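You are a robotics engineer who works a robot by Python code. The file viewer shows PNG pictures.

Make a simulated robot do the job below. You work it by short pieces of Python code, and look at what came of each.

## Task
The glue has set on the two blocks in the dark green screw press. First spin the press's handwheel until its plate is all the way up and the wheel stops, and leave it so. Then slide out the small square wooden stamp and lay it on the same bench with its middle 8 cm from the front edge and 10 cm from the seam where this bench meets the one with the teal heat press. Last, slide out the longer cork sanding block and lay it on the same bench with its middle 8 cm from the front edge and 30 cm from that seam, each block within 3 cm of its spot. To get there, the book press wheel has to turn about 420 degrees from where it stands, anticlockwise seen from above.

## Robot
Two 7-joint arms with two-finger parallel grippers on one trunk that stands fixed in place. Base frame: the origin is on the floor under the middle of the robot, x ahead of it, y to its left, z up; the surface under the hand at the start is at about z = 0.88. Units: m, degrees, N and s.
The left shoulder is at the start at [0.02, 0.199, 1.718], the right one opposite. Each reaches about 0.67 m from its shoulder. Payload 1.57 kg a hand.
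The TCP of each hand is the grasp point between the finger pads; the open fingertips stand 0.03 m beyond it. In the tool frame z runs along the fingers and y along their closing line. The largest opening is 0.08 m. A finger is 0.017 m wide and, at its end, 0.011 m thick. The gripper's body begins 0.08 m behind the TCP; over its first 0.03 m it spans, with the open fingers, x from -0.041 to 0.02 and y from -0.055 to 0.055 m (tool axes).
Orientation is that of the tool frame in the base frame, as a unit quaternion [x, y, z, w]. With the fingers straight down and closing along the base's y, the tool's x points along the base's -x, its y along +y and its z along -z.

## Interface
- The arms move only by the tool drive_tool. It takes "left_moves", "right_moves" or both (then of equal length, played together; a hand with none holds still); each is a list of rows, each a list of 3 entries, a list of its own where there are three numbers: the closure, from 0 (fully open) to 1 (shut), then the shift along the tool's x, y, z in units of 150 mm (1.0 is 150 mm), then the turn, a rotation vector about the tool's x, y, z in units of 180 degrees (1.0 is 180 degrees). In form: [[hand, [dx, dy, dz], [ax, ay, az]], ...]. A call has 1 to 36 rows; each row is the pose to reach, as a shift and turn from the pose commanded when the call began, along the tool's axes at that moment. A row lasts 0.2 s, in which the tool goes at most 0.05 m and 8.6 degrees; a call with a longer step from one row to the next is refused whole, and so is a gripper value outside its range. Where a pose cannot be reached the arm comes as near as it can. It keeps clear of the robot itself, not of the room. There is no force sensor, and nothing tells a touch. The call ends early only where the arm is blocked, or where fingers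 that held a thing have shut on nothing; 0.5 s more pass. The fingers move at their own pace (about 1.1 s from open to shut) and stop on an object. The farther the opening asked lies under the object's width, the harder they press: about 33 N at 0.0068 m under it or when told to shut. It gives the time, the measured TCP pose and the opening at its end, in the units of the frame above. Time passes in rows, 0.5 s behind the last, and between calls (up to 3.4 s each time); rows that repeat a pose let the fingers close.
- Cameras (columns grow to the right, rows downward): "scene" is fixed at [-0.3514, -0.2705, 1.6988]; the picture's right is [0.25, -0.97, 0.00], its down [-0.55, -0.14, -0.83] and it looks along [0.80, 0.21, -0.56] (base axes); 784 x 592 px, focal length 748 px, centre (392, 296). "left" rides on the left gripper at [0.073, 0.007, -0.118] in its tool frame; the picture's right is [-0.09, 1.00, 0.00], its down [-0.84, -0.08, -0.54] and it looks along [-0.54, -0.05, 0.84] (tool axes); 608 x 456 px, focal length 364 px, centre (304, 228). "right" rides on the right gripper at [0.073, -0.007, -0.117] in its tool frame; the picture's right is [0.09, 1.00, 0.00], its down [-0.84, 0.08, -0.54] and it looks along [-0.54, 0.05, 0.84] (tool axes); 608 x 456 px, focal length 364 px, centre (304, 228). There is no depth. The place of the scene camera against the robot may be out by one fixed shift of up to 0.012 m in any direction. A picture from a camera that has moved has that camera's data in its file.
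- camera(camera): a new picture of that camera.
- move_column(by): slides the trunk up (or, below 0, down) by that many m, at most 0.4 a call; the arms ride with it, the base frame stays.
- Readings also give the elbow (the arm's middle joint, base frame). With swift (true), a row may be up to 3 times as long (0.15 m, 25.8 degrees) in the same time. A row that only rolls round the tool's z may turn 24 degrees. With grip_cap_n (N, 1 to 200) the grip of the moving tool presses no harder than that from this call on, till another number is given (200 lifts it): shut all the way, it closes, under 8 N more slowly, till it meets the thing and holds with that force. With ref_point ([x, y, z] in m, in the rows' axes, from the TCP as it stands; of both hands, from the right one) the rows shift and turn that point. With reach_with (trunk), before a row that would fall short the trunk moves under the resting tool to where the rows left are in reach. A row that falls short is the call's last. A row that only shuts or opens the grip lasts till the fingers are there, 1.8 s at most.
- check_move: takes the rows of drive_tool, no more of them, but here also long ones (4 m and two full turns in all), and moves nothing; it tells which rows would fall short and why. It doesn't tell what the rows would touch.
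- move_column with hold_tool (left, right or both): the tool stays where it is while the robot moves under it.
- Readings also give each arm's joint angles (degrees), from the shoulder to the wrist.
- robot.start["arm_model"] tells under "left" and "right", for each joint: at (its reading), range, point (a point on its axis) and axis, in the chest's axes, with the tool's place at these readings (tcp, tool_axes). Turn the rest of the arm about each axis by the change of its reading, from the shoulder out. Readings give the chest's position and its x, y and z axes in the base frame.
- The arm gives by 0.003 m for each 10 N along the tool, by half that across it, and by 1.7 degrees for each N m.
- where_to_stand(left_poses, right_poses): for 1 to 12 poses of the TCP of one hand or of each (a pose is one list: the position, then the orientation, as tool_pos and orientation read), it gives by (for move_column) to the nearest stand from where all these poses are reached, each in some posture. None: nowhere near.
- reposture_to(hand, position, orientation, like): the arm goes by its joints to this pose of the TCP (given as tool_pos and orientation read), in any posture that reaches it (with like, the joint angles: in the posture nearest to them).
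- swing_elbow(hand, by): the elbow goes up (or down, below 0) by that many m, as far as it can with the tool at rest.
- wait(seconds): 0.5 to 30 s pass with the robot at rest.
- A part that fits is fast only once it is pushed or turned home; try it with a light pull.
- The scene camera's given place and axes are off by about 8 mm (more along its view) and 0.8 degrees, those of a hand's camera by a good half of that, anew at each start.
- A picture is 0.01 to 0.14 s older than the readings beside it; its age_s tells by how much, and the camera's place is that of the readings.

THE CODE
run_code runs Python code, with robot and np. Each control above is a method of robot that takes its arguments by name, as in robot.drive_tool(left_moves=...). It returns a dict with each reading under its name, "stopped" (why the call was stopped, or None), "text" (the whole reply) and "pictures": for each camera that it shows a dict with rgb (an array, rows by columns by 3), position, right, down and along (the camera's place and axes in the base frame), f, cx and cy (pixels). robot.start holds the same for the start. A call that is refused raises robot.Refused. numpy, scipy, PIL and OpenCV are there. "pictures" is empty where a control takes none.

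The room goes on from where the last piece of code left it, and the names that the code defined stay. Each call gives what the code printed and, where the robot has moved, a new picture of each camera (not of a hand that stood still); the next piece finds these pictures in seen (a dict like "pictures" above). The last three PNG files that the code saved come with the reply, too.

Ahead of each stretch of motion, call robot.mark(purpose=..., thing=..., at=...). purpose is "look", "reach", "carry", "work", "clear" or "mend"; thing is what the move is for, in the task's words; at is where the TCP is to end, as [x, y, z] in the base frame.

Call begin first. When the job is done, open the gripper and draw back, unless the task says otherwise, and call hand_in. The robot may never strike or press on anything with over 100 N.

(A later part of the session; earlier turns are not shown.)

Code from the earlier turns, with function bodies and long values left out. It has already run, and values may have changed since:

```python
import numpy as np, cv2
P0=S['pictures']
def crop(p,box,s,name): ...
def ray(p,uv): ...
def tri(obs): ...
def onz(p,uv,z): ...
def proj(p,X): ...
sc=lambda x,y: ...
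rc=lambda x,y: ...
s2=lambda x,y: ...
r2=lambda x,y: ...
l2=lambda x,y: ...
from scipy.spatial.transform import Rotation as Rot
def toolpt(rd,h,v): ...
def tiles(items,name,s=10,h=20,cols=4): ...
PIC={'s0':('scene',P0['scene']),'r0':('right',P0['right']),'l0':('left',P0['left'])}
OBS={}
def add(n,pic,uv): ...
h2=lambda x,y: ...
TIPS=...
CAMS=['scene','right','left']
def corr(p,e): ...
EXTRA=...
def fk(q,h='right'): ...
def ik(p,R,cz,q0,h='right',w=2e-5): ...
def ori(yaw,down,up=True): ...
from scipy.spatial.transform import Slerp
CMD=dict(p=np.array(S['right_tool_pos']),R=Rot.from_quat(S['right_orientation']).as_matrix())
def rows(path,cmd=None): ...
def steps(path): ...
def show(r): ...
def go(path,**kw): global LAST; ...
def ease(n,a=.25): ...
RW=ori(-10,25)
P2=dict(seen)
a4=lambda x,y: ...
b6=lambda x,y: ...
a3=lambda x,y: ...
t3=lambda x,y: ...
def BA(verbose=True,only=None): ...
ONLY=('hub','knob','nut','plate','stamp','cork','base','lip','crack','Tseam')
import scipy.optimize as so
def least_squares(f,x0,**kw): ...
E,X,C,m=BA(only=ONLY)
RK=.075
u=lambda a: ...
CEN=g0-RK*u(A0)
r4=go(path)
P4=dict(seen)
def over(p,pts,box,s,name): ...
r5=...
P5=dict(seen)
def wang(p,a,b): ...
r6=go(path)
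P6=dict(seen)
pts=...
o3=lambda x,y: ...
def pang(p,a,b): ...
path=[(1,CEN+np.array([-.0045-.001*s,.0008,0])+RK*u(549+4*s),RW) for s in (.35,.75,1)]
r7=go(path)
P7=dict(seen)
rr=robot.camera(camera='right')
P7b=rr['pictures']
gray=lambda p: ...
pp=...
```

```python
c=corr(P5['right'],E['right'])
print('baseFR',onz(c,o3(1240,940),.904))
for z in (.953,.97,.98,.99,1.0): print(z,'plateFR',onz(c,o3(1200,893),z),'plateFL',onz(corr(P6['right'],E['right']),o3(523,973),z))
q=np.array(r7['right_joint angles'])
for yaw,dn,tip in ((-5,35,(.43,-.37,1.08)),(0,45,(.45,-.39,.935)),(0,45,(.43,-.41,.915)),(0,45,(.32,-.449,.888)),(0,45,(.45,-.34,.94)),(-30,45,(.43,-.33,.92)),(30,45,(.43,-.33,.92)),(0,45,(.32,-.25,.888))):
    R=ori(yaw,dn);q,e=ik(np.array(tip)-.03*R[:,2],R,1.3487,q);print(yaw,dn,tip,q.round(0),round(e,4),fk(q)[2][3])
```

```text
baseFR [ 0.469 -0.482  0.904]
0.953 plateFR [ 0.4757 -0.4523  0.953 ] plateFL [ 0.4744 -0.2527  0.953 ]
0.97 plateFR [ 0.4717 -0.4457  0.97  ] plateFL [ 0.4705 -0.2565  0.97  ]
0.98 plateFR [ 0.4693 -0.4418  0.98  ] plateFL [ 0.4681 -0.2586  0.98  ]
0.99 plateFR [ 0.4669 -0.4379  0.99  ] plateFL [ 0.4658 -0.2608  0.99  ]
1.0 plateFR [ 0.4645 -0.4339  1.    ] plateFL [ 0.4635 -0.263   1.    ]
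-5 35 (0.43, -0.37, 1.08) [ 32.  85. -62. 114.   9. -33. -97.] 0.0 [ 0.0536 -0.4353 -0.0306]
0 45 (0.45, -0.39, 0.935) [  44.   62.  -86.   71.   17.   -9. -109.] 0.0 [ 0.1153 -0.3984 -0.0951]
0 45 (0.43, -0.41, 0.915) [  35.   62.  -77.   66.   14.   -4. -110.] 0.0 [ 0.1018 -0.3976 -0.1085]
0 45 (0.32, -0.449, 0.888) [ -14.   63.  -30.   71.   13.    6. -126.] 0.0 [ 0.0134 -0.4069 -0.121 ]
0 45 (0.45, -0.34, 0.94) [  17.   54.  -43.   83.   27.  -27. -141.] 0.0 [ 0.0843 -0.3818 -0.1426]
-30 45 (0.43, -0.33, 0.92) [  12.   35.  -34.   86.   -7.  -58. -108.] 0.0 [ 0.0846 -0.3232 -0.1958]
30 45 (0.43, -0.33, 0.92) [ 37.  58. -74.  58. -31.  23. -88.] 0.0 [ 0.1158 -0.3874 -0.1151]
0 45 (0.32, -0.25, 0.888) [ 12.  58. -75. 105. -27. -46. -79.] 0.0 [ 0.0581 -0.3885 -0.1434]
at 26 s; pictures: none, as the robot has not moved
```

```python
from scipy.interpolate import CubicSpline, PchipInterpolator
def bez(P,s):
    P=[np.array(p,float) for p in P]
    while len(P)>1: P=[a+(b-a)*s for a,b in zip(P,P[1:])]
    return P[0]
rest=np.array([.4675,-.3535,1.1828])
rel=[(1,rest+[0,-.002,0],RW),(.35,rest,RW),(.35,rest,RW),(.35,rest,RW)]
back=[(.35,rest+np.array([-.985,.174,.15])*d,RW) for d in (.004,.015,.03)]
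RS=ori(0,55);view=np.array([.43,-.391,1.0])-.03*RS[:,2]
b0=back[-1][1]
n=13;t=(np.arange(n)+.5)/n;v=np.minimum(1,np.minimum(.7+t*2,(1-t)/.3));ss=np.cumsum(v)/v.sum()
dn=[(.35,bez([b0,b0+[-.045,.006,0],view+[-.015,0,.08],view],s),ori(-10+10*s,25+30*s)) for s in ss]
path=rel+back+dn
print(steps(path));print(np.array([p+.03*R[:,2] for g,p,R in path]))
ck=robot.check_move(right_moves=rows(path))['text'];print(ck)
if 'every row is in reach' in ck:
    robot.mark(purpose='clear',thing="the press's handwheel",at=b0.tolist())
    r8=go(rel+back)
    if r8['stopped'] is None and r8['right_opening']>.045:
        robot.mark(purpose='reach',thing='small square wooden stamp',at=view.tolist())
        r9=go(dn)
```

```text
(20, np.float64(0.021955769904410234), np.float64(2.9391709160137065))
[[ 0.4943 -0.3602  1.1701]
 [ 0.4943 -0.3582  1.1701]
 [ 0.4943 -0.3582  1.1701]
 [ 0.4943 -0.3582  1.1701]
 [ 0.4903 -0.3575  1.1707]
 [ 0.4795 -0.3556  1.1724]
 [ 0.4647 -0.353   1.1746]
 [ 0.4553 -0.3521  1.1723]
 [ 0.4459 -0.353   1.1665]
 [ 0.4379 -0.3558  1.1568]
 [ 0.4319 -0.3601  1.144 ]
 [ 0.4277 -0.3655  1.1284]
 [ 0.4251 -0.3713  1.1106]
 [ 0.4239 -0.3772  1.0908]
 [ 0.424  -0.3826  1.0696]
 [ 0.4252 -0.3871  1.0473]
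 [ 0.4269 -0.3898  1.0267]
 [ 0.4285 -0.3908  1.0119]
 [ 0.4296 -0.391   1.003 ]
 [ 0.43   -0.391   1.    ]]
every row is in reach
{'stopped': None, 'time': 28.0, 'left_tool_pos': [0.3121, 0.2746, 0.9789], 'right_tool_pos': [0.4374, -0.3478, 1.1867], 'right_orientation': [0.84, -0.074, 0.535, 0.046], 'right_opening': 0.0515, 'right_joint angles': [39.1, 82.2, -54.4, 122.4, 11.7, -49.1, -99.4], 'right_elbow': [0.0648, -0.4345, 1.3185], "right joints allow a turn about the tool's z of": [360.0, -70.0], 'chest position': [-0.0004, -0.0002, 1.3485]}
err [-0.0005  0.0005 -0.0006] [0.1113 0.0038 0.0004]
{'stopped': None, 'time': 31.0, 'left_tool_pos': [0.3121, 0.2746, 0.9788], 'right_tool_pos': [0.4116, -0.3906, 1.0237], 'right_orientation': [0.954, -0.001, 0.301, 0.0], 'right_opening': 0.0515, 'right_joint angles': [38.4, 72.3, -61.8, 89.0, 60.0, -35.2, -154.1], 'right_elbow': [0.088, -0.4214, 1.2839], "right joints allow a turn about the tool's z of": [360.0, -20.0], 'chest position': [-0.0004, -0.0002, 1.3485]}
err [-0.0012  0.0004 -0.0009] [ 0.0344 -0.0224 -0.1092]
at 31 s; pictures: scene, right
```

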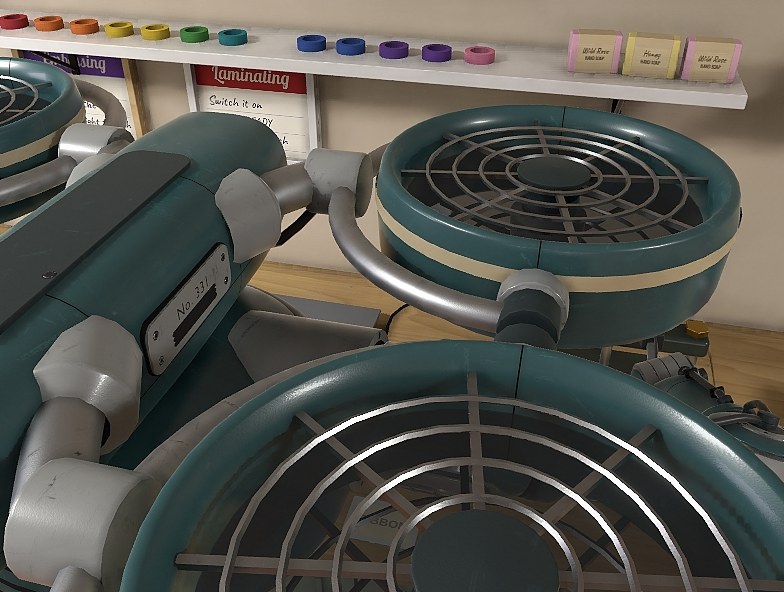

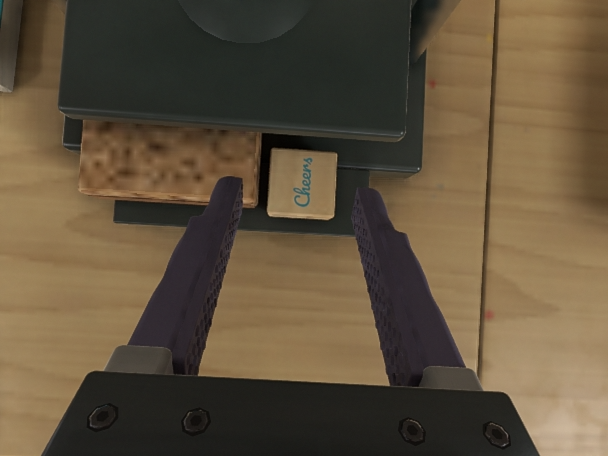

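```python
P9=dict(seen)
def avg(cam='right',n=6):
    ps=[robot.camera(camera=cam)['pictures'][cam] for i in range(n)]
    p=dict(ps[-1]);p['rgb']=np.mean([np.asarray(q['rgb'],float) for q in ps],0);return p
p9=avg()
def cropg(p,box,s,name,gam=.7):
    q=dict(p);q['rgb']=255*(np.asarray(p['rgb'],float)/255)**gam;crop(q,box,s,name)
cropg(p9,(230,110,440,250),6,'a.png')
cropg(p9,(50,90,280,240),6,'b.png')
cropg(P0['scene'],(505,405,665,500),8,'c.png')
c9=corr(p9,E['right']);print(c9['position'],proj(c9,X['Tred3']),p9['position'],P9['right']['position'])
```

```text
[ 0.4063 -0.3806  1.1683] [493.8159 313.25  ] [ 0.4028 -0.3816  1.1595] [ 0.4028 -0.3816  1.1595]
at 31 s; pictures: a.png, b.png, c.png
```

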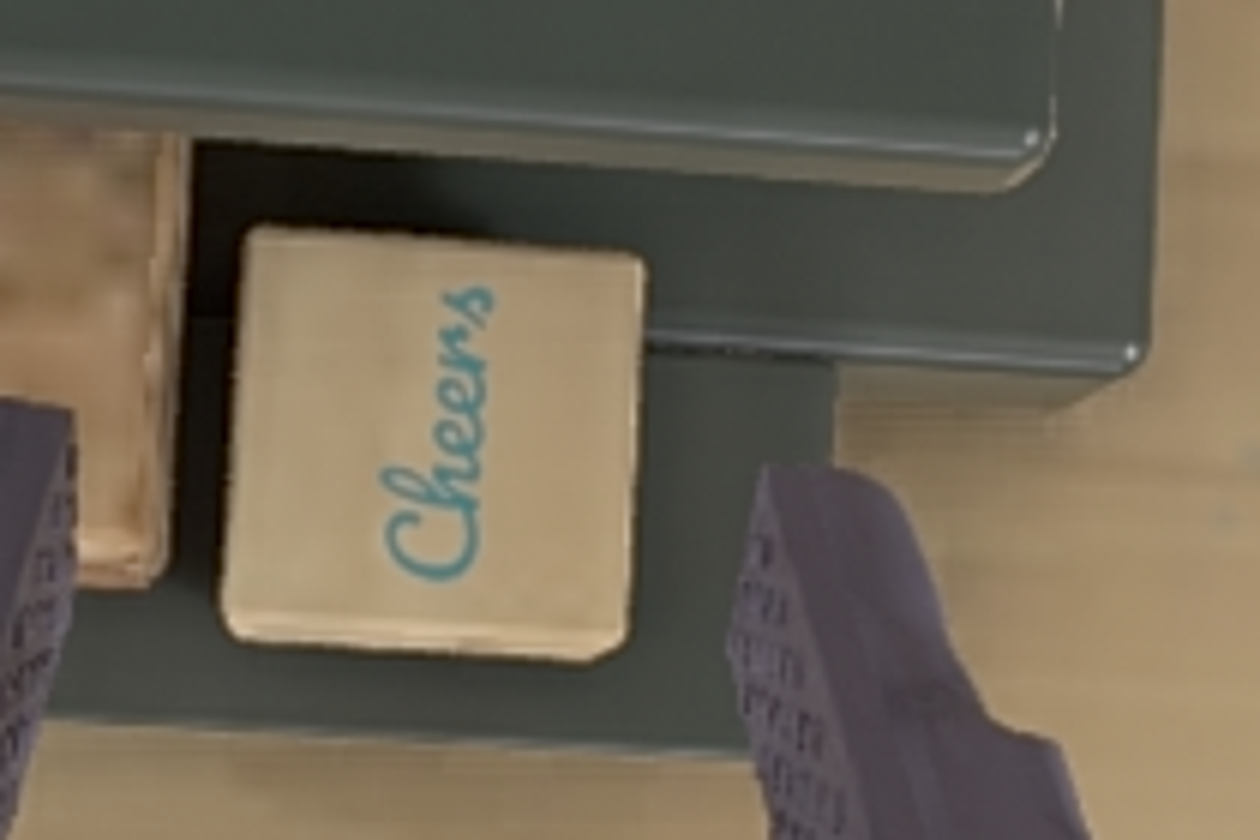

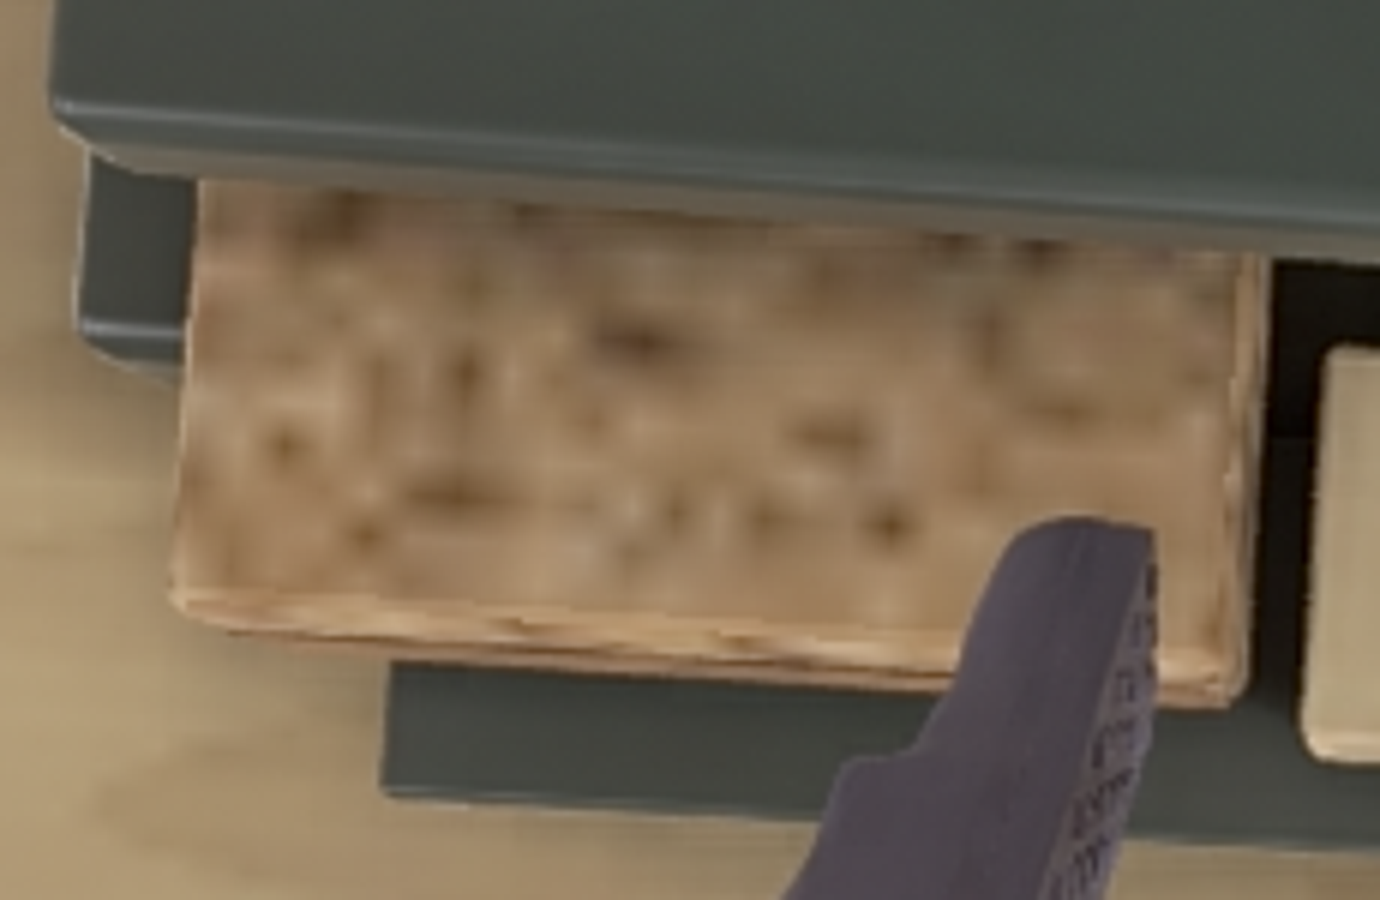

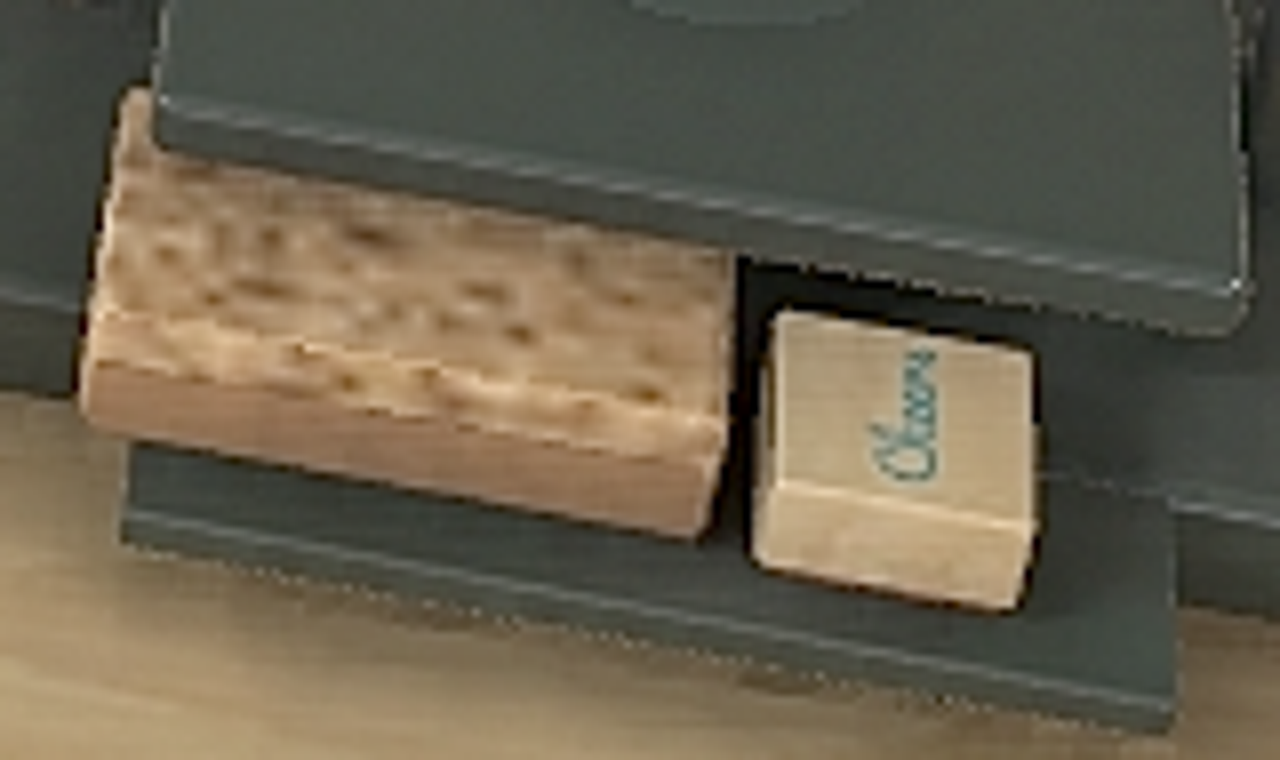

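```python
def teal(p,uv,h):
    im=np.asarray(p['rgb'],float);u0,v0=int(uv[0]),int(uv[1]);hx,hy=h
    w=im[v0-hy:v0+hy+1,u0-hx:u0+hx+1];s=(w[...,1]-w[...,0])/w.sum(-1);s=s-np.median(s);s=np.clip(s-.1*s.max(),0,None)
    yy,xx=np.mgrid[v0-hy:v0+hy+1,u0-hx:u0+hx+1]
    return np.array([(s*xx).sum(),(s*yy).sum()])/s.sum()+.5
A9=lambda x,y:(230+x/6,110+y/6);B9=lambda x,y:(50+x/6,90+y/6);S8=lambda x,y:(505+x/8,405+y/8)
PIC['r9']=('right',p9);PIC['r5']=('right',P5['right']);PIC['r4']=('right',P4['right'])
for n in ('corkFL','corkFR','stampFL','stampFR','stampBL','stampBR'): OBS.pop(n,None)
for n,a,b,c_,d in (('corkA',(640,342),(470,302),(368,234),(712,277)),('corkB',(888,524),(628,382),(518,332),(629,216)),('corkC',(285,445),(293,401),(166,250),(835,237)),('corkD',(457,496),(388,410),(263,287),(776,221)),('corkE',(830,435),(586,341),(484,292),(649,243))):
    add(n,'r9',B9(*a));add(n,'r2',b6(*b));add(n,'s0',S8(*c_));add(n,'r0',rc(*d))
for k,p,uv,h in (('r9',p9,A9(440,435),(20,28)),('r2',P2['right'],b6(965,340),(11,16)),('s0',P0['scene'],S8(908,417),(9,9)),('r0',P0['right'],rc(458,197),(8,10))):
    t=teal(p,uv,h);print(k,t,uv);add('stamptext',k,t)
add('lipFL','r9',B9(381,793))
add('Tred3','r9',(489.5,315.2));add('Tred4','r9',(432,84));add('Tred4','r4',o3(1187,772));add('Tred4','r5',o3(1203,762));add('Tred4','r0',(212,211.3));add('Tred4','s0',sc(836,868))
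for n,a,b in (('n1',(92,767),(124,748)),('n2',(146,727),(177,711)),('n3',(171,811),(202,791)),('n4',(234,724),(263,708)),('n5',(263,802),(291,785))):
    add(n,'r4',o3(*a));add(n,'r5',o3(*b))
MOVED=('cork','stamp','lip','base');AFTER={'r9'}
def mv(x,t):
    c=np.array([.5,-.345,0]);return c+Rot.from_rotvec([0,0,t[2]]).apply(x-c)+[t[0],t[1],0]
def BA2(only=None):
    names=[n for n in OBS if len(OBS[n])>1];pk=[k for k in PIC if PIC[k][0]!='scene']
    Cc={k:corr(p,E[c]) for k,(c,p) in PIC.items()}
    X0=[tri([(Cc[k],uv) for k,uv in OBS[n]])[0] for n in names]
    N=28+6*len(pk)
    x0=np.r_[np.ravel([E[c] for c in CAMS]),0.88,0.008,0.03,0.0,0,-.007,.01,np.zeros(6*len(pk)),np.ravel(X0)]
    def res(x,det=False):
        E={c:x[7*i:7*i+7] for i,c in enumerate(CAMS)};zt,w,tz,dy=x[21:25];X=dict(zip(names,x[N:].reshape(-1,3)))
        D=dict(zip(pk,x[28:N].reshape(-1,6)))
        C0={k:corr(p,E[c]) for k,(c,p) in PIC.items()}
        C={k:(corr(C0[k],np.r_[D[k],0]) if k in D else C0[k]) for k in C0}
        r=[];d={}
        for c in CAMS:
            sp,sr=(.007,.6) if c=='scene' else (.003,.35)
            r+=list(E[c][:3]/(sp*np.array([1,1,2])))+list(E[c][3:6]/np.radians(sr))+[E[c][6]/.002]
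        for k in D: r+=list(D[k][:3]/.0006)+list(D[k][3:]/np.radians(.12))
        r+=[(zt-.88)/.005,(w-.008)/.001,(tz-.03)/.001,dy/.0005]
        for n in names:
            for k,uv in OBS[n]:
                e=proj(C[k],mv(X[n],x[25:28]) if k in AFTER and n.startswith(MOVED) else X[n])-uv;r+=list(e/.5);d[n,k]=e
            if n[0]=='T': r.append((X[n][2]-zt)/.0005)
        for k,rd,h,sx,sy,uv in TIPS:
            e=proj(C0[k],toolpt(rd,h,[sx*w,sy*(rd[h+'_opening']/2+dy),tz]))-uv;r+=list(e/.8);d[k,h,sx,sy]=e
        for fn in EXTRA: r+=list(fn(X))
        if det: return E,X,C,d,x[21:28],D
        return np.array(r)
    s=so.least_squares(res,x0,x_scale=.01,max_nfev=15,ftol=1e-5)
    E_,X,C,d,m,D=res(s.x,True)
    print('cost',s.cost,m)
    for c in E_: print(c,E_[c][:3],np.degrees(E_[c][3:6]),E_[c][6])
    for k in D: print(k,D[k][:3],np.degrees(D[k][3:]))
    for n in X:
        if only is None or n.startswith(only): print(n,X[n],mv(X[n],m[4:7]) if n.startswith(MOVED) else '')
    print({k:v for k,v in d.items() if np.linalg.norm(v)>1})
    return E_,X,C,m
E,X,C,m=BA2(ONLY)
```

```text
r9 [305.0583 184.4686] (303.3333333333333, 182.5)
r2 [381.3781 337.8082] (380.83333333333337, 336.6666666666667)
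s0 [619.3735 457.3397] (618.5, 457.125)
r0 [270.2626 179.4052] (271.6, 179.4)
cost 156.3296250219407 [ 0.8805  0.008   0.0293  0.0006  0.0002 -0.0064  0.0189]
scene [-0.0055 -0.0067  0.0035] [ 0.2889 -0.02    0.0456] 0.000747556782553572
right [-0.0001 -0.0035 -0.0092] [ 0.3354  0.4258 -0.0193] 0.0010421961930153273
left [-0.0026 -0.001  -0.0043] [-0.4148  0.0664  0.0484] 0.00019311572101029075
r0 [ 0.0008  0.0004 -0.    ] [-0.0826  0.1579  0.0481]
l0 [-0.0001  0.0001  0.0002] [-0.0888 -0.0736 -0.0282]
r2 [0.0005 0.0009 0.0006] [ 0.0122  0.007  -0.1566]
l2 [ 0.0006  0.0001 -0.0007] [0.0128 0.1492 0.0194]
r3 [ 0.0005 -0.0001  0.0002] [-0.1043  0.065   0.0398]
r9 [ 0.0008 -0.0002 -0.0006] [ 0.046   0.1486 -0.0238]
r5 [-0.0002 -0.0002  0.0001] [ 0.0569 -0.0659  0.0654]
r4 [ 0.0002 -0.     -0.    ] [-0.0073  0.0727  0.0544]
hub [ 0.5531 -0.3439  1.1487] 
knobtop [ 0.5158 -0.2789  1.1982] 
nutL [ 0.551  -0.232   1.0948] 
nutR [ 0.55   -0.4552  1.095 ] 
plateFL [ 0.4706 -0.251   0.9528] 
plateFR [ 0.4713 -0.4376  0.9525] 
baseFR [ 0.4687 -0.4722  0.9038] [ 0.4714 -0.4792  0.9038]
baseFL [ 0.4668 -0.2154  0.9035] [ 0.4646 -0.2225  0.9035]
lipFR [ 0.4155 -0.4336  0.9074] [ 0.4174 -0.4416  0.9074]
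lipFL [ 0.4147 -0.2551  0.9062] [ 0.4132 -0.2632  0.9062]
Tseamback [ 0.8919 -0.5474  0.8804] 
crack [ 0.4857 -0.3827  1.1512] 
corkBL [ 0.4899 -0.2438  0.9386] [ 0.4883 -0.2504  0.9386]
corkA [ 0.4629 -0.2918  0.9374] [ 0.4621 -0.2989  0.9374]
corkB [ 0.445  -0.3191  0.9378] [ 0.4448 -0.3266  0.9378]
corkC [ 0.4491 -0.2562  0.9366] [ 0.4477 -0.2636  0.9366]
corkD [ 0.4451 -0.274   0.9362] [ 0.4441 -0.2814  0.9362]
corkE [ 0.4539 -0.3124  0.9375] [ 0.4535 -0.3197  0.9375]
stamptext [ 0.4455 -0.3864  0.9335] [ 0.4465 -0.3938  0.9335]
{('plateFL', 'r0'): array([0.4913, 0.927 ]), ('Tseamback', 's0'): array([-0.2044, -1.0097]), ('crack', 'r2'): array([0.1572, 1.0253]), ('corkA', 's0'): array([1.0638, 0.3844]), ('corkA', 'r0'): array([ 2.1205, -1.22  ]), ('corkB', 's0'): array([1.0782, 0.2019]), ('corkB', 'r0'): array([3.8395, 0.1441]), ('corkC', 's0'): array([0.3023, 1.0648]), ('corkC', 'r0'): array([-0.5549,  1.0699]), ('corkD', 'r0'): array([1.1526, 1.1482]), ('corkE', 'r0'): array([ 3.2404, -0.1715])}
at 31 s; pictures: none, as the robot has not moved
```

```python
for n in 'ABCDE': OBS['cork'+n]=[o for o in OBS['cork'+n] if o[0]!='r0']
E,X,C,m=BA2(ONLY)
c9=C['r9'];zs=X['stamptext'][2];zc=np.mean([X['cork'+n][2] for n in 'ABCDE']);print(zs,zc)
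for n,uv in (('BL',(245,225)),('BR',(649,253)),('FR',(629,645)),('FL',(221,620))): print('stamp',n,onz(c9,A9(*uv),zs-.001))
for n,uv in (('FL',(171,608)),('FR',(1247,680)),('L',(200,180)),('R',(1270,258))): print('cork',n,onz(c9,B9(*uv),zc-.002))
for z in (.965,.97,.975): print(z,onz(c9,B9(50,112),z),onz(c9,A9(1054,152),z))
for z in (.95,.955,.96): print(z,onz(c9,B9(125,172),z),onz(c9,A9(1010,195),z))
print('seam',onz(c9,(497,3),.88),onz(c9,(479.5,368),.88))
```

```text
cost 58.82401758927205 [ 0.8804  0.008   0.0295  0.0007  0.0012 -0.0077  0.0181]
scene [-0.0055 -0.0062  0.0033] [ 0.315  -0.0222  0.0477] 0.0010872616776392923
right [-0.0003 -0.0037 -0.0095] [0.2991 0.4568 0.0142] 0.0009219621482146311
left [-0.0026 -0.0012 -0.0044] [-0.4269  0.0645  0.0534] 0.0003804277245681582
r0 [ 0.0004  0.0004 -0.    ] [-0.0518  0.1168  0.0316]
l0 [-0.0002  0.0001  0.0003] [-0.0883 -0.074  -0.0302]
r2 [0.0005 0.0009 0.0004] [-0.0318 -0.0147 -0.0902]
l2 [ 0.0006  0.0001 -0.0007] [0.0033 0.1447 0.0228]
r3 [ 0.0005 -0.0001  0.0003] [-0.103   0.0624  0.0326]
r9 [ 0.0007 -0.0002 -0.0007] [ 0.0436  0.151  -0.022 ]
r5 [-0.0002 -0.0002  0.0001] [ 0.0676 -0.0718  0.0458]
r4 [ 0.0002 -0.0001 -0.    ] [0.0035 0.0673 0.0341]
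hub [ 0.5536 -0.3442  1.148 ] 
knobtop [ 0.5165 -0.279   1.1975] 
nutL [ 0.5516 -0.2319  1.094 ] 
nutR [ 0.5507 -0.4556  1.0943] 
plateFL [ 0.4703 -0.2508  0.9528] 
plateFR [ 0.4712 -0.4378  0.9525] 
baseFR [ 0.4685 -0.4723  0.9041] [ 0.4719 -0.4806  0.9041]
baseFL [ 0.4664 -0.2153  0.9037] [ 0.4653 -0.2236  0.9037]
lipFR [ 0.4145 -0.4332  0.9085] [ 0.4173 -0.4424  0.9085]
lipFL [ 0.4136 -0.2546  0.9078] [ 0.4132 -0.2639  0.9078]
Tseamback [ 0.8919 -0.5477  0.8803] 
crack [ 0.4857 -0.3831  1.1508] 
corkBL [ 0.4897 -0.2436  0.9386] [ 0.489  -0.2515  0.9386]
corkA [ 0.4616 -0.2905  0.9384] [ 0.4618 -0.2989  0.9384]
corkB [ 0.4439 -0.3176  0.939 ] [ 0.4445 -0.3263  0.939 ]
corkC [ 0.4479 -0.2559  0.9388] [ 0.4475 -0.2645  0.9388]
corkD [ 0.4441 -0.2731  0.938 ] [ 0.444  -0.2819  0.938 ]
corkE [ 0.4527 -0.311   0.9387] [ 0.4533 -0.3195  0.9387]
stamptext [ 0.4444 -0.3854  0.9347] [ 0.4463 -0.3941  0.9347]
{('plateFL', 'r0'): array([0.9559, 0.8781])}
0.9347425206199682 0.9385892305662379
stamp BL [ 0.4689 -0.3699  0.9337]
stamp BR [ 0.4698 -0.4142  0.9337]
stamp FR [ 0.4265 -0.415   0.9337]
stamp FL [ 0.4258 -0.3707  0.9337]
cork FL [ 0.43   -0.2538  0.9366]
cork FR [ 0.4315 -0.3646  0.9366]
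cork L [ 0.4749 -0.2522  0.9366]
cork R [ 0.4771 -0.3634  0.9366]
0.965 [ 0.4716 -0.2541  0.965 ] [ 0.4748 -0.4485  0.965 ]
0.97 [ 0.47   -0.2572  0.97  ] [ 0.4731 -0.4469  0.97  ]
0.975 [ 0.4684 -0.2603  0.975 ] [ 0.4715 -0.4452  0.975 ]
0.95 [ 0.4711 -0.2525  0.95  ] [ 0.4749 -0.4491  0.95  ]
0.955 [ 0.4696 -0.2554  0.955 ] [ 0.4733 -0.4476  0.955 ]
0.96 [ 0.4682 -0.2583  0.96  ] [ 0.4718 -0.446   0.96  ]
seam [ 0.6243 -0.5485  0.88  ] [ 0.3188 -0.5486  0.88  ]
at 31 s; pictures: none, as the robot has not moved
```

```python
RS=ori(1,55)
low=np.array([-.008,0,.0295])
tcp_low=lambda p,R:np.array(p)-R@low
touch=tcp_low([.4555,-.3905,.9328],RS);drag=touch+[-.012,-.019,0]
p0=CMD['p'].copy()
ss=[.08,.27,.5,.7,.85,.94,.985,1]
down_=[(.8,bez([p0,touch+[-.003,0,.035],touch],s),ori(s,55)) for s in ss]
dr=[(.8,touch+(drag-touch)*s,RS) for s in ease(6,.3)]
rest_=[(.3,drag+[0,0,.006],RS),(.3,drag+[-.008,0,-.02],RS),(1,drag+[-.06,0,-.016],RS),(1,drag+[-.135,-.037,-.048],RS)]
print(steps(down_+dr));print(np.array([p+R@low for g,p,R in down_]))
ck=robot.check_move(right_moves=rows(down_+dr+rest_))['text'];print(ck)
if 'every row is in reach' in ck:
    robot.mark(purpose='reach',thing='small square wooden stamp',at=touch.tolist())
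    r10=go(down_)
    p10=robot.camera(camera='right')['pictures']['right']
    if r10['stopped'] is None:
        robot.mark(purpose='work',thing='small square wooden stamp',at=drag.tolist())
        r11=go(dr)
    cropg(p10,(130,60,480,340),3,'a.png')
```

```text
(14, np.float64(0.016659724466223793), np.float64(0.22999999999999995))
[[ 0.4277 -0.3909  0.9913]
 [ 0.4371 -0.3908  0.9802]
 [ 0.4459 -0.3907  0.9661]
 [ 0.4513 -0.3906  0.9532]
 [ 0.454  -0.3905  0.9431]
 [ 0.455  -0.3905  0.937 ]
 [ 0.4554 -0.3905  0.9338]
 [ 0.4555 -0.3905  0.9328]]
right hand would fall short: row 16 (row 16: joint 7 at its end (1 is at the shoulder); short by 0.01 m and 1.0 degrees; another posture of the arm reaches the last pose; with reach_with the robot looks for a place from which the rows are in reach)
at 31 s; pictures: scene
```

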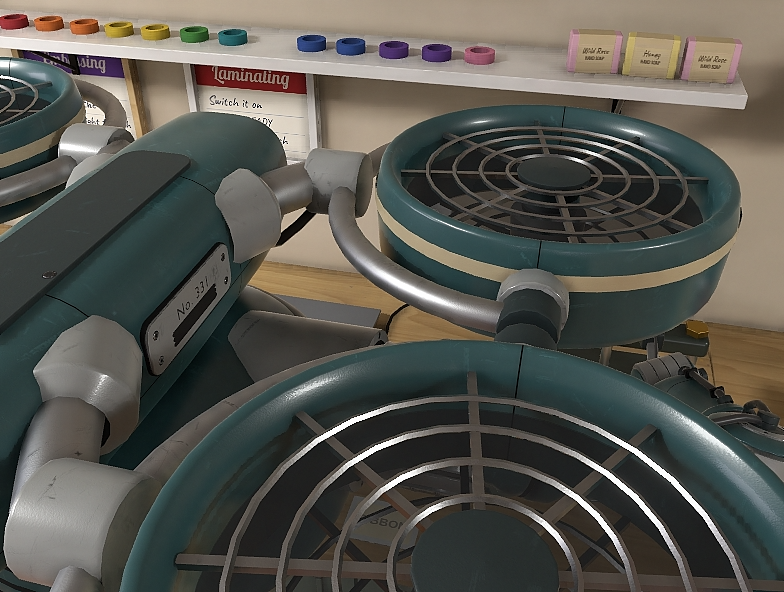

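```python
qn=np.array(r9['right_joint angles'])
def track(poses,cz,q,n=6):
    p,R,_=fk(q);p=p+[0,0,cz[0]];out=[];z0=cz[0]
    for P_,R_ in poses:
        sl=Slerp([0,1],Rot.from_matrix([R,R_]))
        for s in np.linspace(0,1,n+1)[1:]:
            q,e=ik(p+(P_-p)*s,sl(s).as_matrix(),z0+(cz[1]-z0)*s,q)
        p,R,z0=P_,R_,cz[1];out.append((q.round(0),round(e,4)))
    return out
for dn_ in (55,45,38):
    R=ori(1,dn_);t=tcp_low([.4555,-.3905,.9328],R);d=t+[-.012,-.019,0]
    ps=[(t,R),(d,R),(d+[-.008,0,-.02],R),(d+[-.06,0,-.016],R),(d+[-.135,-.037,-.048],R)]
    print(dn_,robot.check_move(right_moves=rows([(.5,p,R_) for p,R_ in ps]))['text'])
    for cz in (1.3485,1.29,1.23):
        o=track(ps,(1.3485,cz),qn);print('  ',cz,o[0],o[2],o[4])
for yaw,dn_ in ((-89,30),(-89,35),(-80,30),(-80,35),(-75,35),(-70,35)):
    R=ori(yaw,dn_);p=np.array([.4607,-.29,.92])-.03*R[:,2]
    for cz in (1.29,1.23,1.18,1.12):
        q,e=ik(p,R,cz,[60,0,-30,40,-50,-90,-90]);print(yaw,dn_,cz,q.round(0),round(e,4))
    print(robot.where_to_stand(right_poses=[list(p)+list(Rot.from_matrix(R).as_quat())])['text'])
```

```text
55 every row is in reach
   1.3485 (array([  43.,   56.,  -69.,   63.,   71.,  -27., -172.]), np.float64(0.0)) (array([  60.,   58., -106.,   61.,   90.,  -10., -172.]), np.float64(0.0025)) (array([  18.,   75.,  -73.,   76.,   42.,    1., -137.]), np.float64(0.0))
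   1.29 (array([  44.,   64.,  -62.,   77.,   66.,  -38., -166.]), np.float64(0.0)) (array([  39.,   67.,  -62.,   75.,   71.,  -32., -170.]), np.float64(0.0)) (array([  16.,   87.,  -67.,   91.,   49.,   -5., -141.]), np.float64(0.0))
   1.23 (array([  49.,   70.,  -58.,   85.,   68.,  -47., -164.]), np.float64(0.0)) (array([  44.,   74.,  -59.,   85.,   72.,  -41., -167.]), np.float64(0.0)) (array([  28.,   99.,  -74.,  103.,   71.,  -10., -159.]), np.float64(0.0))
45 every row is in reach
   1.3485 (array([  33.,   59.,  -64.,   67.,   54.,  -13., -157.]), np.float64(0.0)) (array([  35.,   60.,  -75.,   62.,   67.,   -4., -165.]), np.float64(0.0)) (array([ -13.,   66.,  -35.,   73.,   41.,    8., -150.]), np.float64(0.0))
   1.29 (array([  35.,   68.,  -60.,   82.,   52.,  -22., -151.]), np.float64(0.0)) (array([  31.,   70.,  -62.,   80.,   55.,  -15., -154.]), np.float64(0.0)) (array([ -42.,   74.,   -3.,   90.,   10.,   -0., -117.]), np.float64(0.0))
   1.23 (array([  40.,   76.,  -59.,   93.,   57.,  -31., -152.]), np.float64(0.0)) (array([  36.,   79.,  -61.,   91.,   59.,  -23., -153.]), np.float64(0.0)) (array([  78.,  101., -125.,  103.,  -18.,   -3.,  -79.]), np.float64(0.0))
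38 every row is in reach
   1.3485 (array([  21.,   56.,  -51.,   67.,   35.,   -6., -146.]), np.float64(0.0)) (array([  21.,   57.,  -56.,   61.,   37.,    2., -145.]), np.float64(0.0)) (array([ -19.,   59.,  -25.,   67.,   31.,   16., -149.]), np.float64(0.0))
   1.29 (array([  22.,   67.,  -50.,   84.,   32.,  -15., -137.]), np.float64(0.0)) (array([  16.,   68.,  -48.,   80.,   31.,   -8., -136.]), np.float64(0.0)) (array([ -42.,   63.,    2.,   87.,   13.,    6., -130.]), np.float64(0.0))
   1.23 (array([  31.,   77.,  -55.,   95.,   40.,  -21., -136.]), np.float64(0.0)) (array([  23.,   80.,  -53.,   93.,   34.,  -14., -130.]), np.float64(0.0)) (array([  4.,  98., -68., 101., -81., -27.,  -8.]), np.float64(0.0))
-89 30 1.29 [ 54. -10. -30.  13. -35. -84. -62.] 0.0373
-89 30 1.23 [ 61. -11. -25.  13. -39. -91. -68.] 0.019
-89 30 1.18 [ 66. -12. -22.  13. -41. -97. -73.] 0.0072
-89 30 1.12 [  67.  -10.  -21.   28.  -44. -107.  -84.] 0.0
by: None
-89 35 1.29 [ 56.  -9. -26.  13. -35. -83. -65.] 0.03
-89 35 1.23 [ 62. -10. -22.  13. -38. -90. -70.] 0.0128
-89 35 1.18 [ 68. -11. -19.  13. -39. -96. -75.] 0.0021
-89 35 1.12 [  65.   -8.  -19.   36.  -42. -110.  -89.] 0.0
by: None
-80 30 1.29 [ 52. -10. -28.  13. -41. -81. -65.] 0.0181
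-80 30 1.23 [ 54. -10. -24.  24. -45. -91. -75.] 0.0
-80 30 1.18 [  50.   -6.  -25.   47.  -46. -103.  -88.] 0.0
-80 30 1.12 [  53.   -5.  -25.   58.  -46. -111.  -99.] 0.0
by: -0.3
-80 35 1.29 [ 54. -10. -24.  13. -40. -80. -68.] 0.0114
-80 35 1.23 [ 50.  -7. -22.  37. -42. -95. -82.] 0.0
-80 35 1.18 [  50.   -5.  -22.   52.  -43. -104.  -92.] 0.0
-80 35 1.12 [  54.   -4.  -22.   61.  -43. -112. -102.] 0.0
by: -0.3
-75 35 1.29 [ 53. -10. -24.  14. -42. -78. -70.] 0.0009
-75 35 1.23 [ 43.  -4. -24.  51. -42. -96. -89.] 0.0
-75 35 1.18 [  44.   -2.  -24.   63.  -42. -105.  -98.] 0.0
-75 35 1.12 [  49.   -2.  -23.   70.  -42. -113. -107.] 0.0
by: -0.3
-70 35 1.29 [ 40.  -4. -26.  41. -42. -84. -81.] 0.0
-70 35 1.23 [ 38.  -1. -25.  62. -40. -96. -94.] 0.0
-70 35 1.18 [  40.    0.  -25.   72.  -40. -104. -102.] 0.0
-70 35 1.12 [  46.    1.  -25.   78.  -40. -112. -111.] 0.0
by: -0.3
at 31 s; pictures: scene
```

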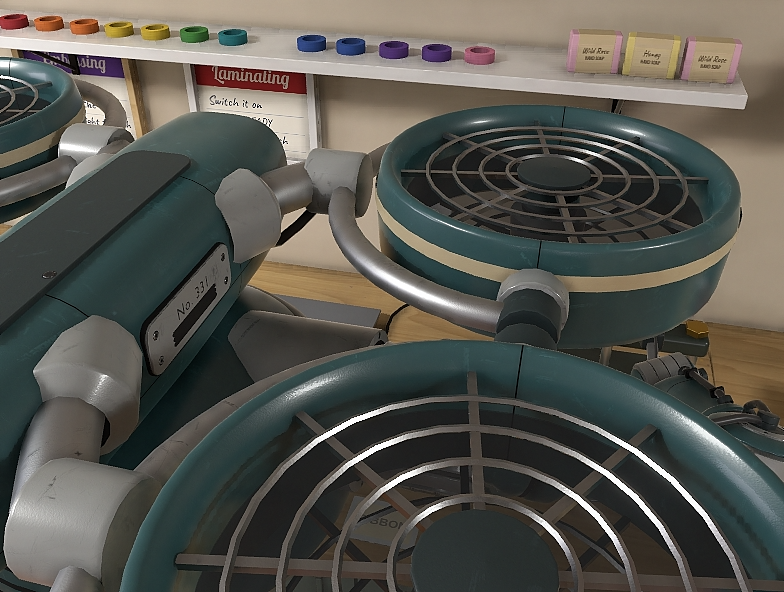

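```python
RS=ori(1,40)
touch=tcp_low([.4555,-.3905,.9328],RS);drag=touch+[-.012,-.019,0]
l0=CMD['p']+CMD['R']@low;l1=np.array([.4555,-.3905,.9328])
ss=[.08,.27,.5,.7,.85,.94,.985,1]
down_=[]
for s in ss:
    k=min(1,s/.94);R=ori(k,55-15*k);down_.append((.8,tcp_low(bez([l0,l1+[-.003,0,.035],l1],s),R),R))
dr=[(.8,touch+(drag-touch)*s,RS) for s in ease(6,.3)]
rest_=[(.3,drag+[0,0,.006],RS),(.3,drag+[-.008,0,-.02],RS),(1,drag+[-.06,0,-.016],RS),(1,drag+[-.135,-.037,-.048],RS)]
print(steps(down_+dr))
ck=robot.check_move(right_moves=rows(down_+dr+rest_))['text'];print(ck)
if 'every row is in reach' in ck:
    robot.mark(purpose='reach',thing='small square wooden stamp',at=touch.tolist())
    r10=go(down_)
    p10=robot.camera(camera='right')['pictures']['right']
    if r10['stopped'] is None:
        robot.mark(purpose='work',thing='small square wooden stamp',at=drag.tolist())
        r11=go(dr)
    cropg(p10,(130,60,480,340),3,'a.png')
```

```text
(14, np.float64(0.016568253171459178), np.float64(3.6783569692285596))
every row is in reach
{'stopped': None, 'time': 32.8, 'left_tool_pos': [0.3125, 0.2742, 0.9789], 'right_tool_pos': [0.4378, -0.3907, 0.9586], 'right_orientation': [0.905, 0.008, 0.425, -0.004], 'right_opening': 0.0156, 'right_joint angles': [25.0, 57.6, -55.6, 67.9, 38.5, -7.8, -146.6], 'right_elbow': [0.0965, -0.3899, 1.2206], "right joints allow a turn about the tool's z of": [360.0, -170.0], 'chest position': [-0.0002, -0.0004, 1.3486]}
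err [-0.0002  0.0001  0.0007] [ 0.0307 -0.3105  0.0247]
{'stopped': None, 'time': 34.4, 'left_tool_pos': [0.3126, 0.2742, 0.9788], 'right_tool_pos': [0.4286, -0.4101, 0.9593], 'right_orientation': [0.904, 0.008, 0.426, -0.005], 'right_opening': 0.0157, 'right_joint angles': [27.7, 60.8, -62.8, 65.9, 42.5, -2.3, -145.9], 'right_elbow': [0.0936, -0.394, 1.2359], "right joints allow a turn about the tool's z of": [360.0, -160.0], 'chest position': [0.0013, 0.001, 1.3483]}
err [ 0.0026 -0.0003  0.0014] [ 0.136  -0.4621  0.0737]
at 34 s; pictures: scene, right, a.png
```

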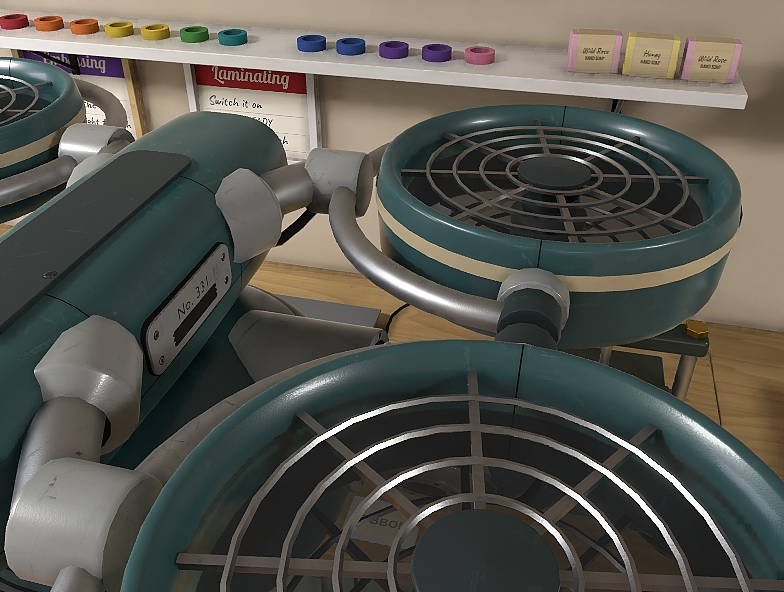

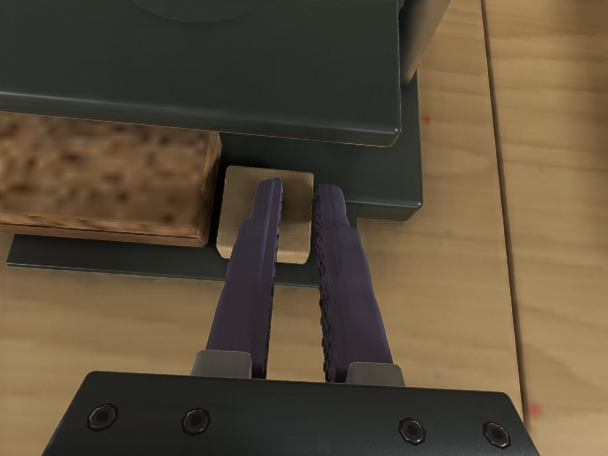

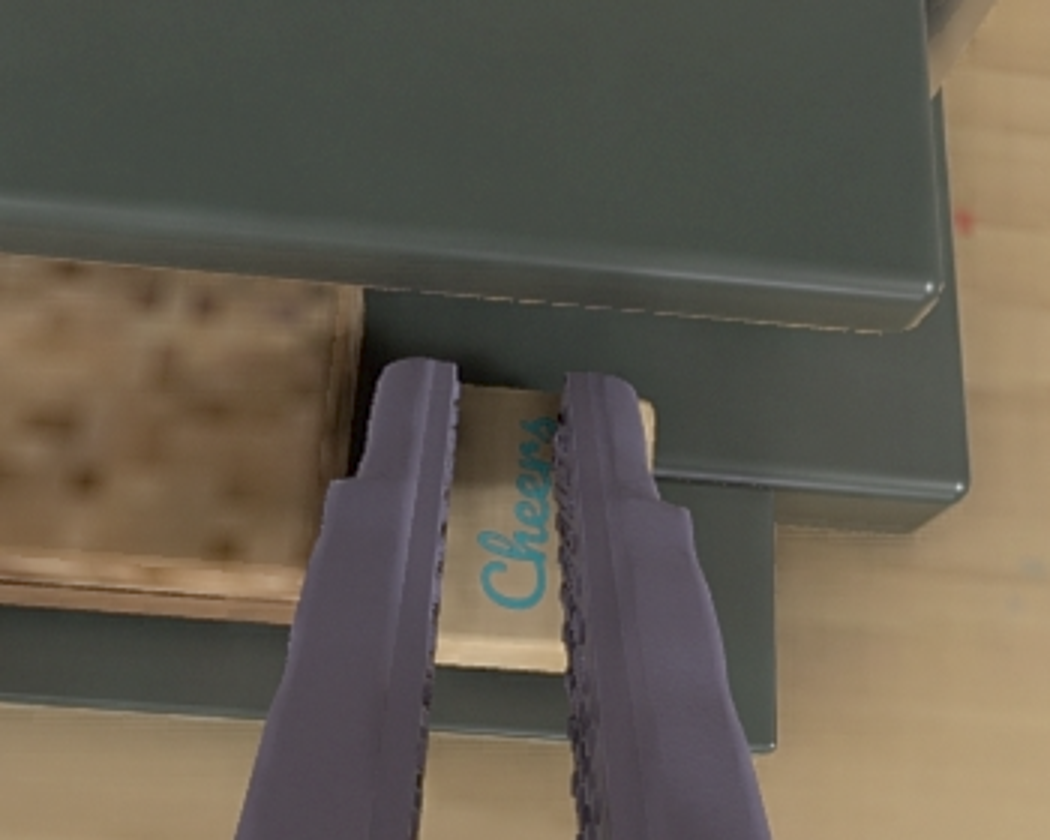

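```python
p11=avg()
cropg(p11,(180,120,400,300),6,'a.png')
for r in (r10,r11): print(toolpt(r,'right',low))
SC={'BL':[.4689,-.3699,.9337],'BR':[.4698,-.4142,.9337],'FR':[.4265,-.415,.9337],'FL':[.4258,-.3707,.9337],'cFR':[.4315,-.3646,.9366],'lipFL':[.4132,-.2639,.9078],'red4':X['Tred4'],'red3':X['Tred3'],'B':[.4445,-.3263,.939],'A':[.4618,-.2989,.9384]}
q=dict(p11);q['rgb']=255*(p11['rgb']/255)**.7
c11=over(q,SC,(0,80,560,430),3,'b.png')
```

```text
[ 0.4554 -0.3904  0.9336]
[ 0.4463 -0.4097  0.9344]
at 34 s; pictures: a.png, b.png
```

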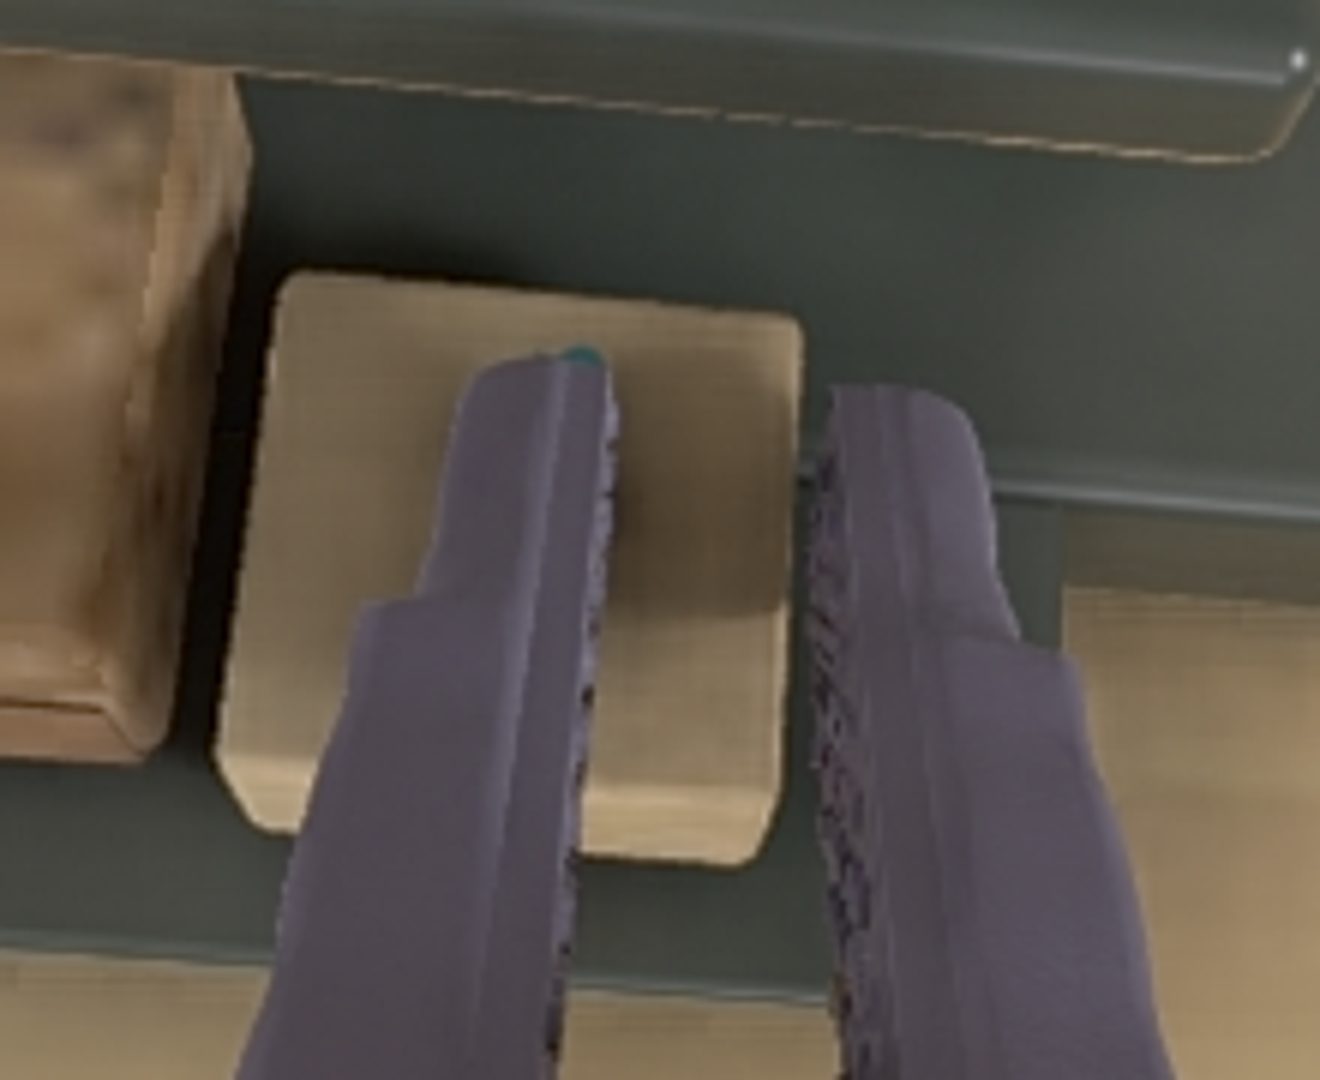

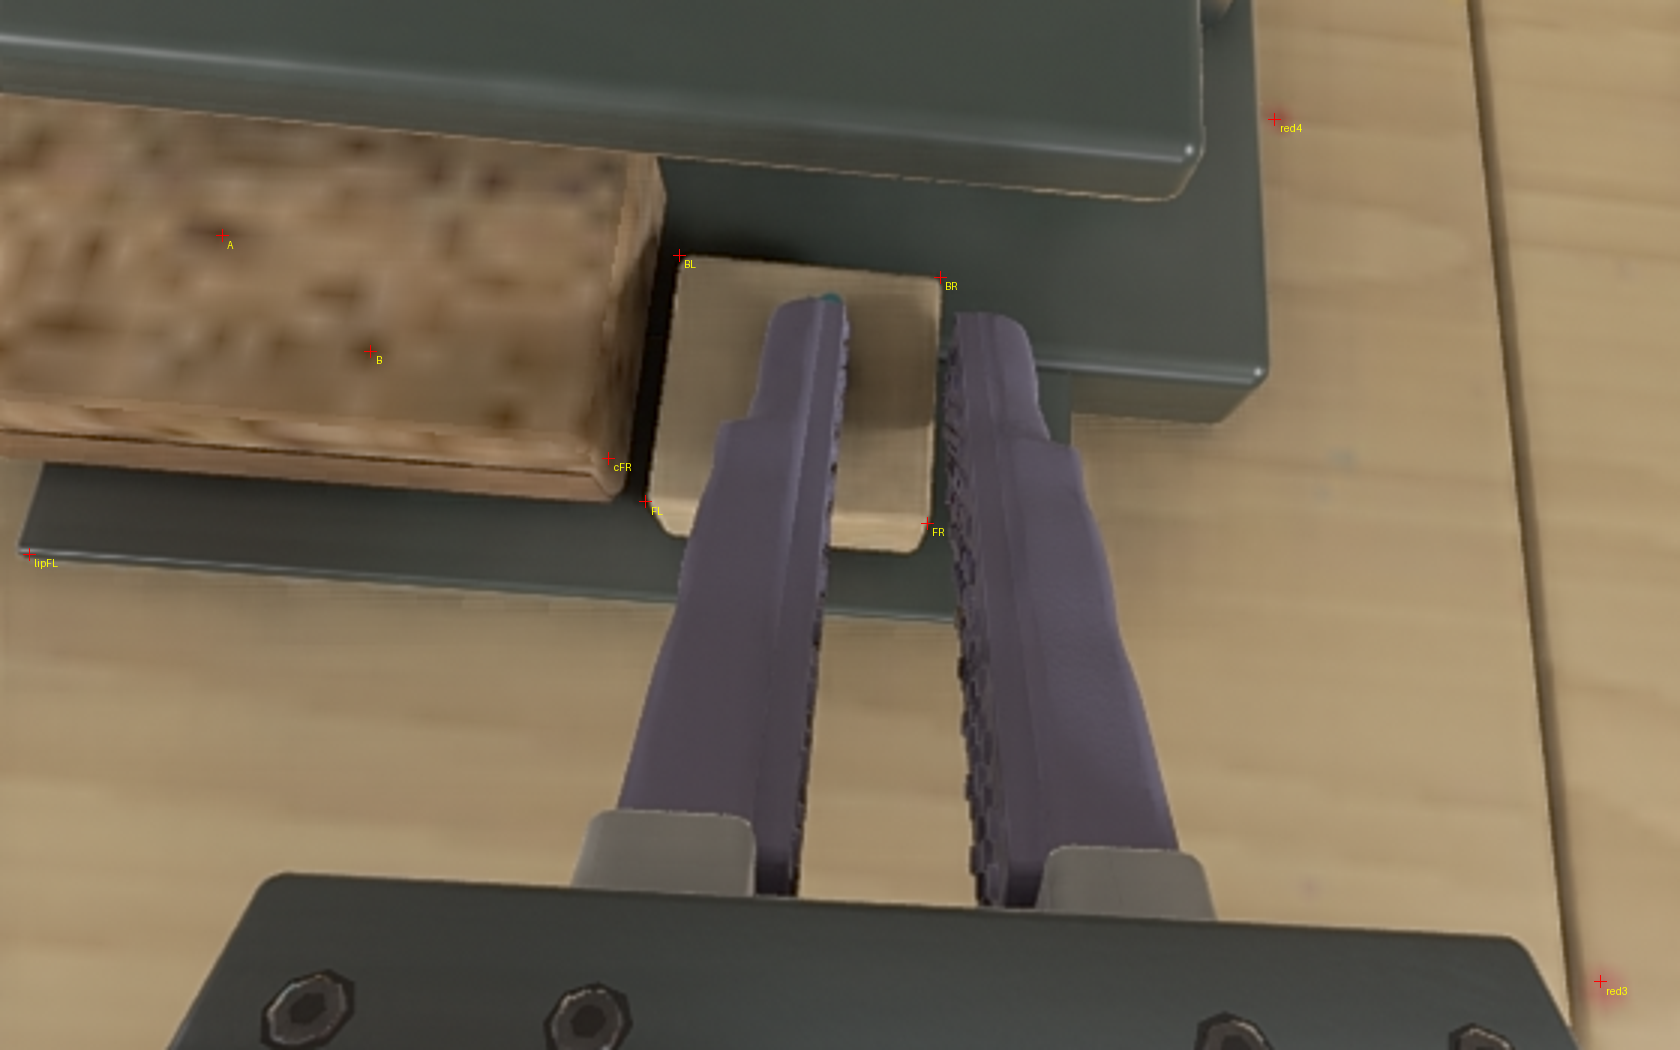

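```python
Ls=[(.442,-.408,.939),(.436,-.404,.943),(.429,-.399,.944),(.422,-.395,.944),(.417,-.393,.942),(.414,-.393,.937),(.413,-.393,.929),(.414,-.393,.921),(.417,-.393,.915),(.421,-.3928,.913),(.425,-.3927,.9128)]
path=[(.8 if i==0 else .23,tcp_low(L,RS),RS) for i,L in enumerate(Ls)]
gs=tcp_low([.431,-.3926,.9128],RS)
ck=robot.check_move(right_moves=rows(path+[(.23,gs,RS)]))['text'];print(ck,steps(path))
if 'every row is in reach' in ck:
    robot.mark(purpose='reach',thing='small square wooden stamp',at=gs.tolist())
    r12=go(path)
    p12=avg();q=dict(p12);q['rgb']=255*(p12['rgb']/255)**.7
    c12=over(q,SC,(0,20,480,320),3,'b.png')
```

```text
every row is in reach (11, np.float64(0.008660254037844393), np.float64(0.0))
{'stopped': None, 'time': 36.9, 'left_tool_pos': [0.3122, 0.2745, 0.9789], 'right_tool_pos': [0.4072, -0.3923, 0.938], 'right_orientation': [0.906, 0.008, 0.423, -0.005], 'right_opening': 0.0614, 'right_joint angles': [13.4, 57.1, -45.9, 70.0, 28.6, -5.8, -141.3], 'right_elbow': [0.0756, -0.3891, 1.2078], "right joints allow a turn about the tool's z of": [360.0, -170.0], 'chest position': [0.0011, 0.0012, 1.3483]}
err [-0.0003  0.0007  0.0001] [ 0.1323 -0.0534  0.0731]
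at 37 s; pictures: scene, right, b.png
```

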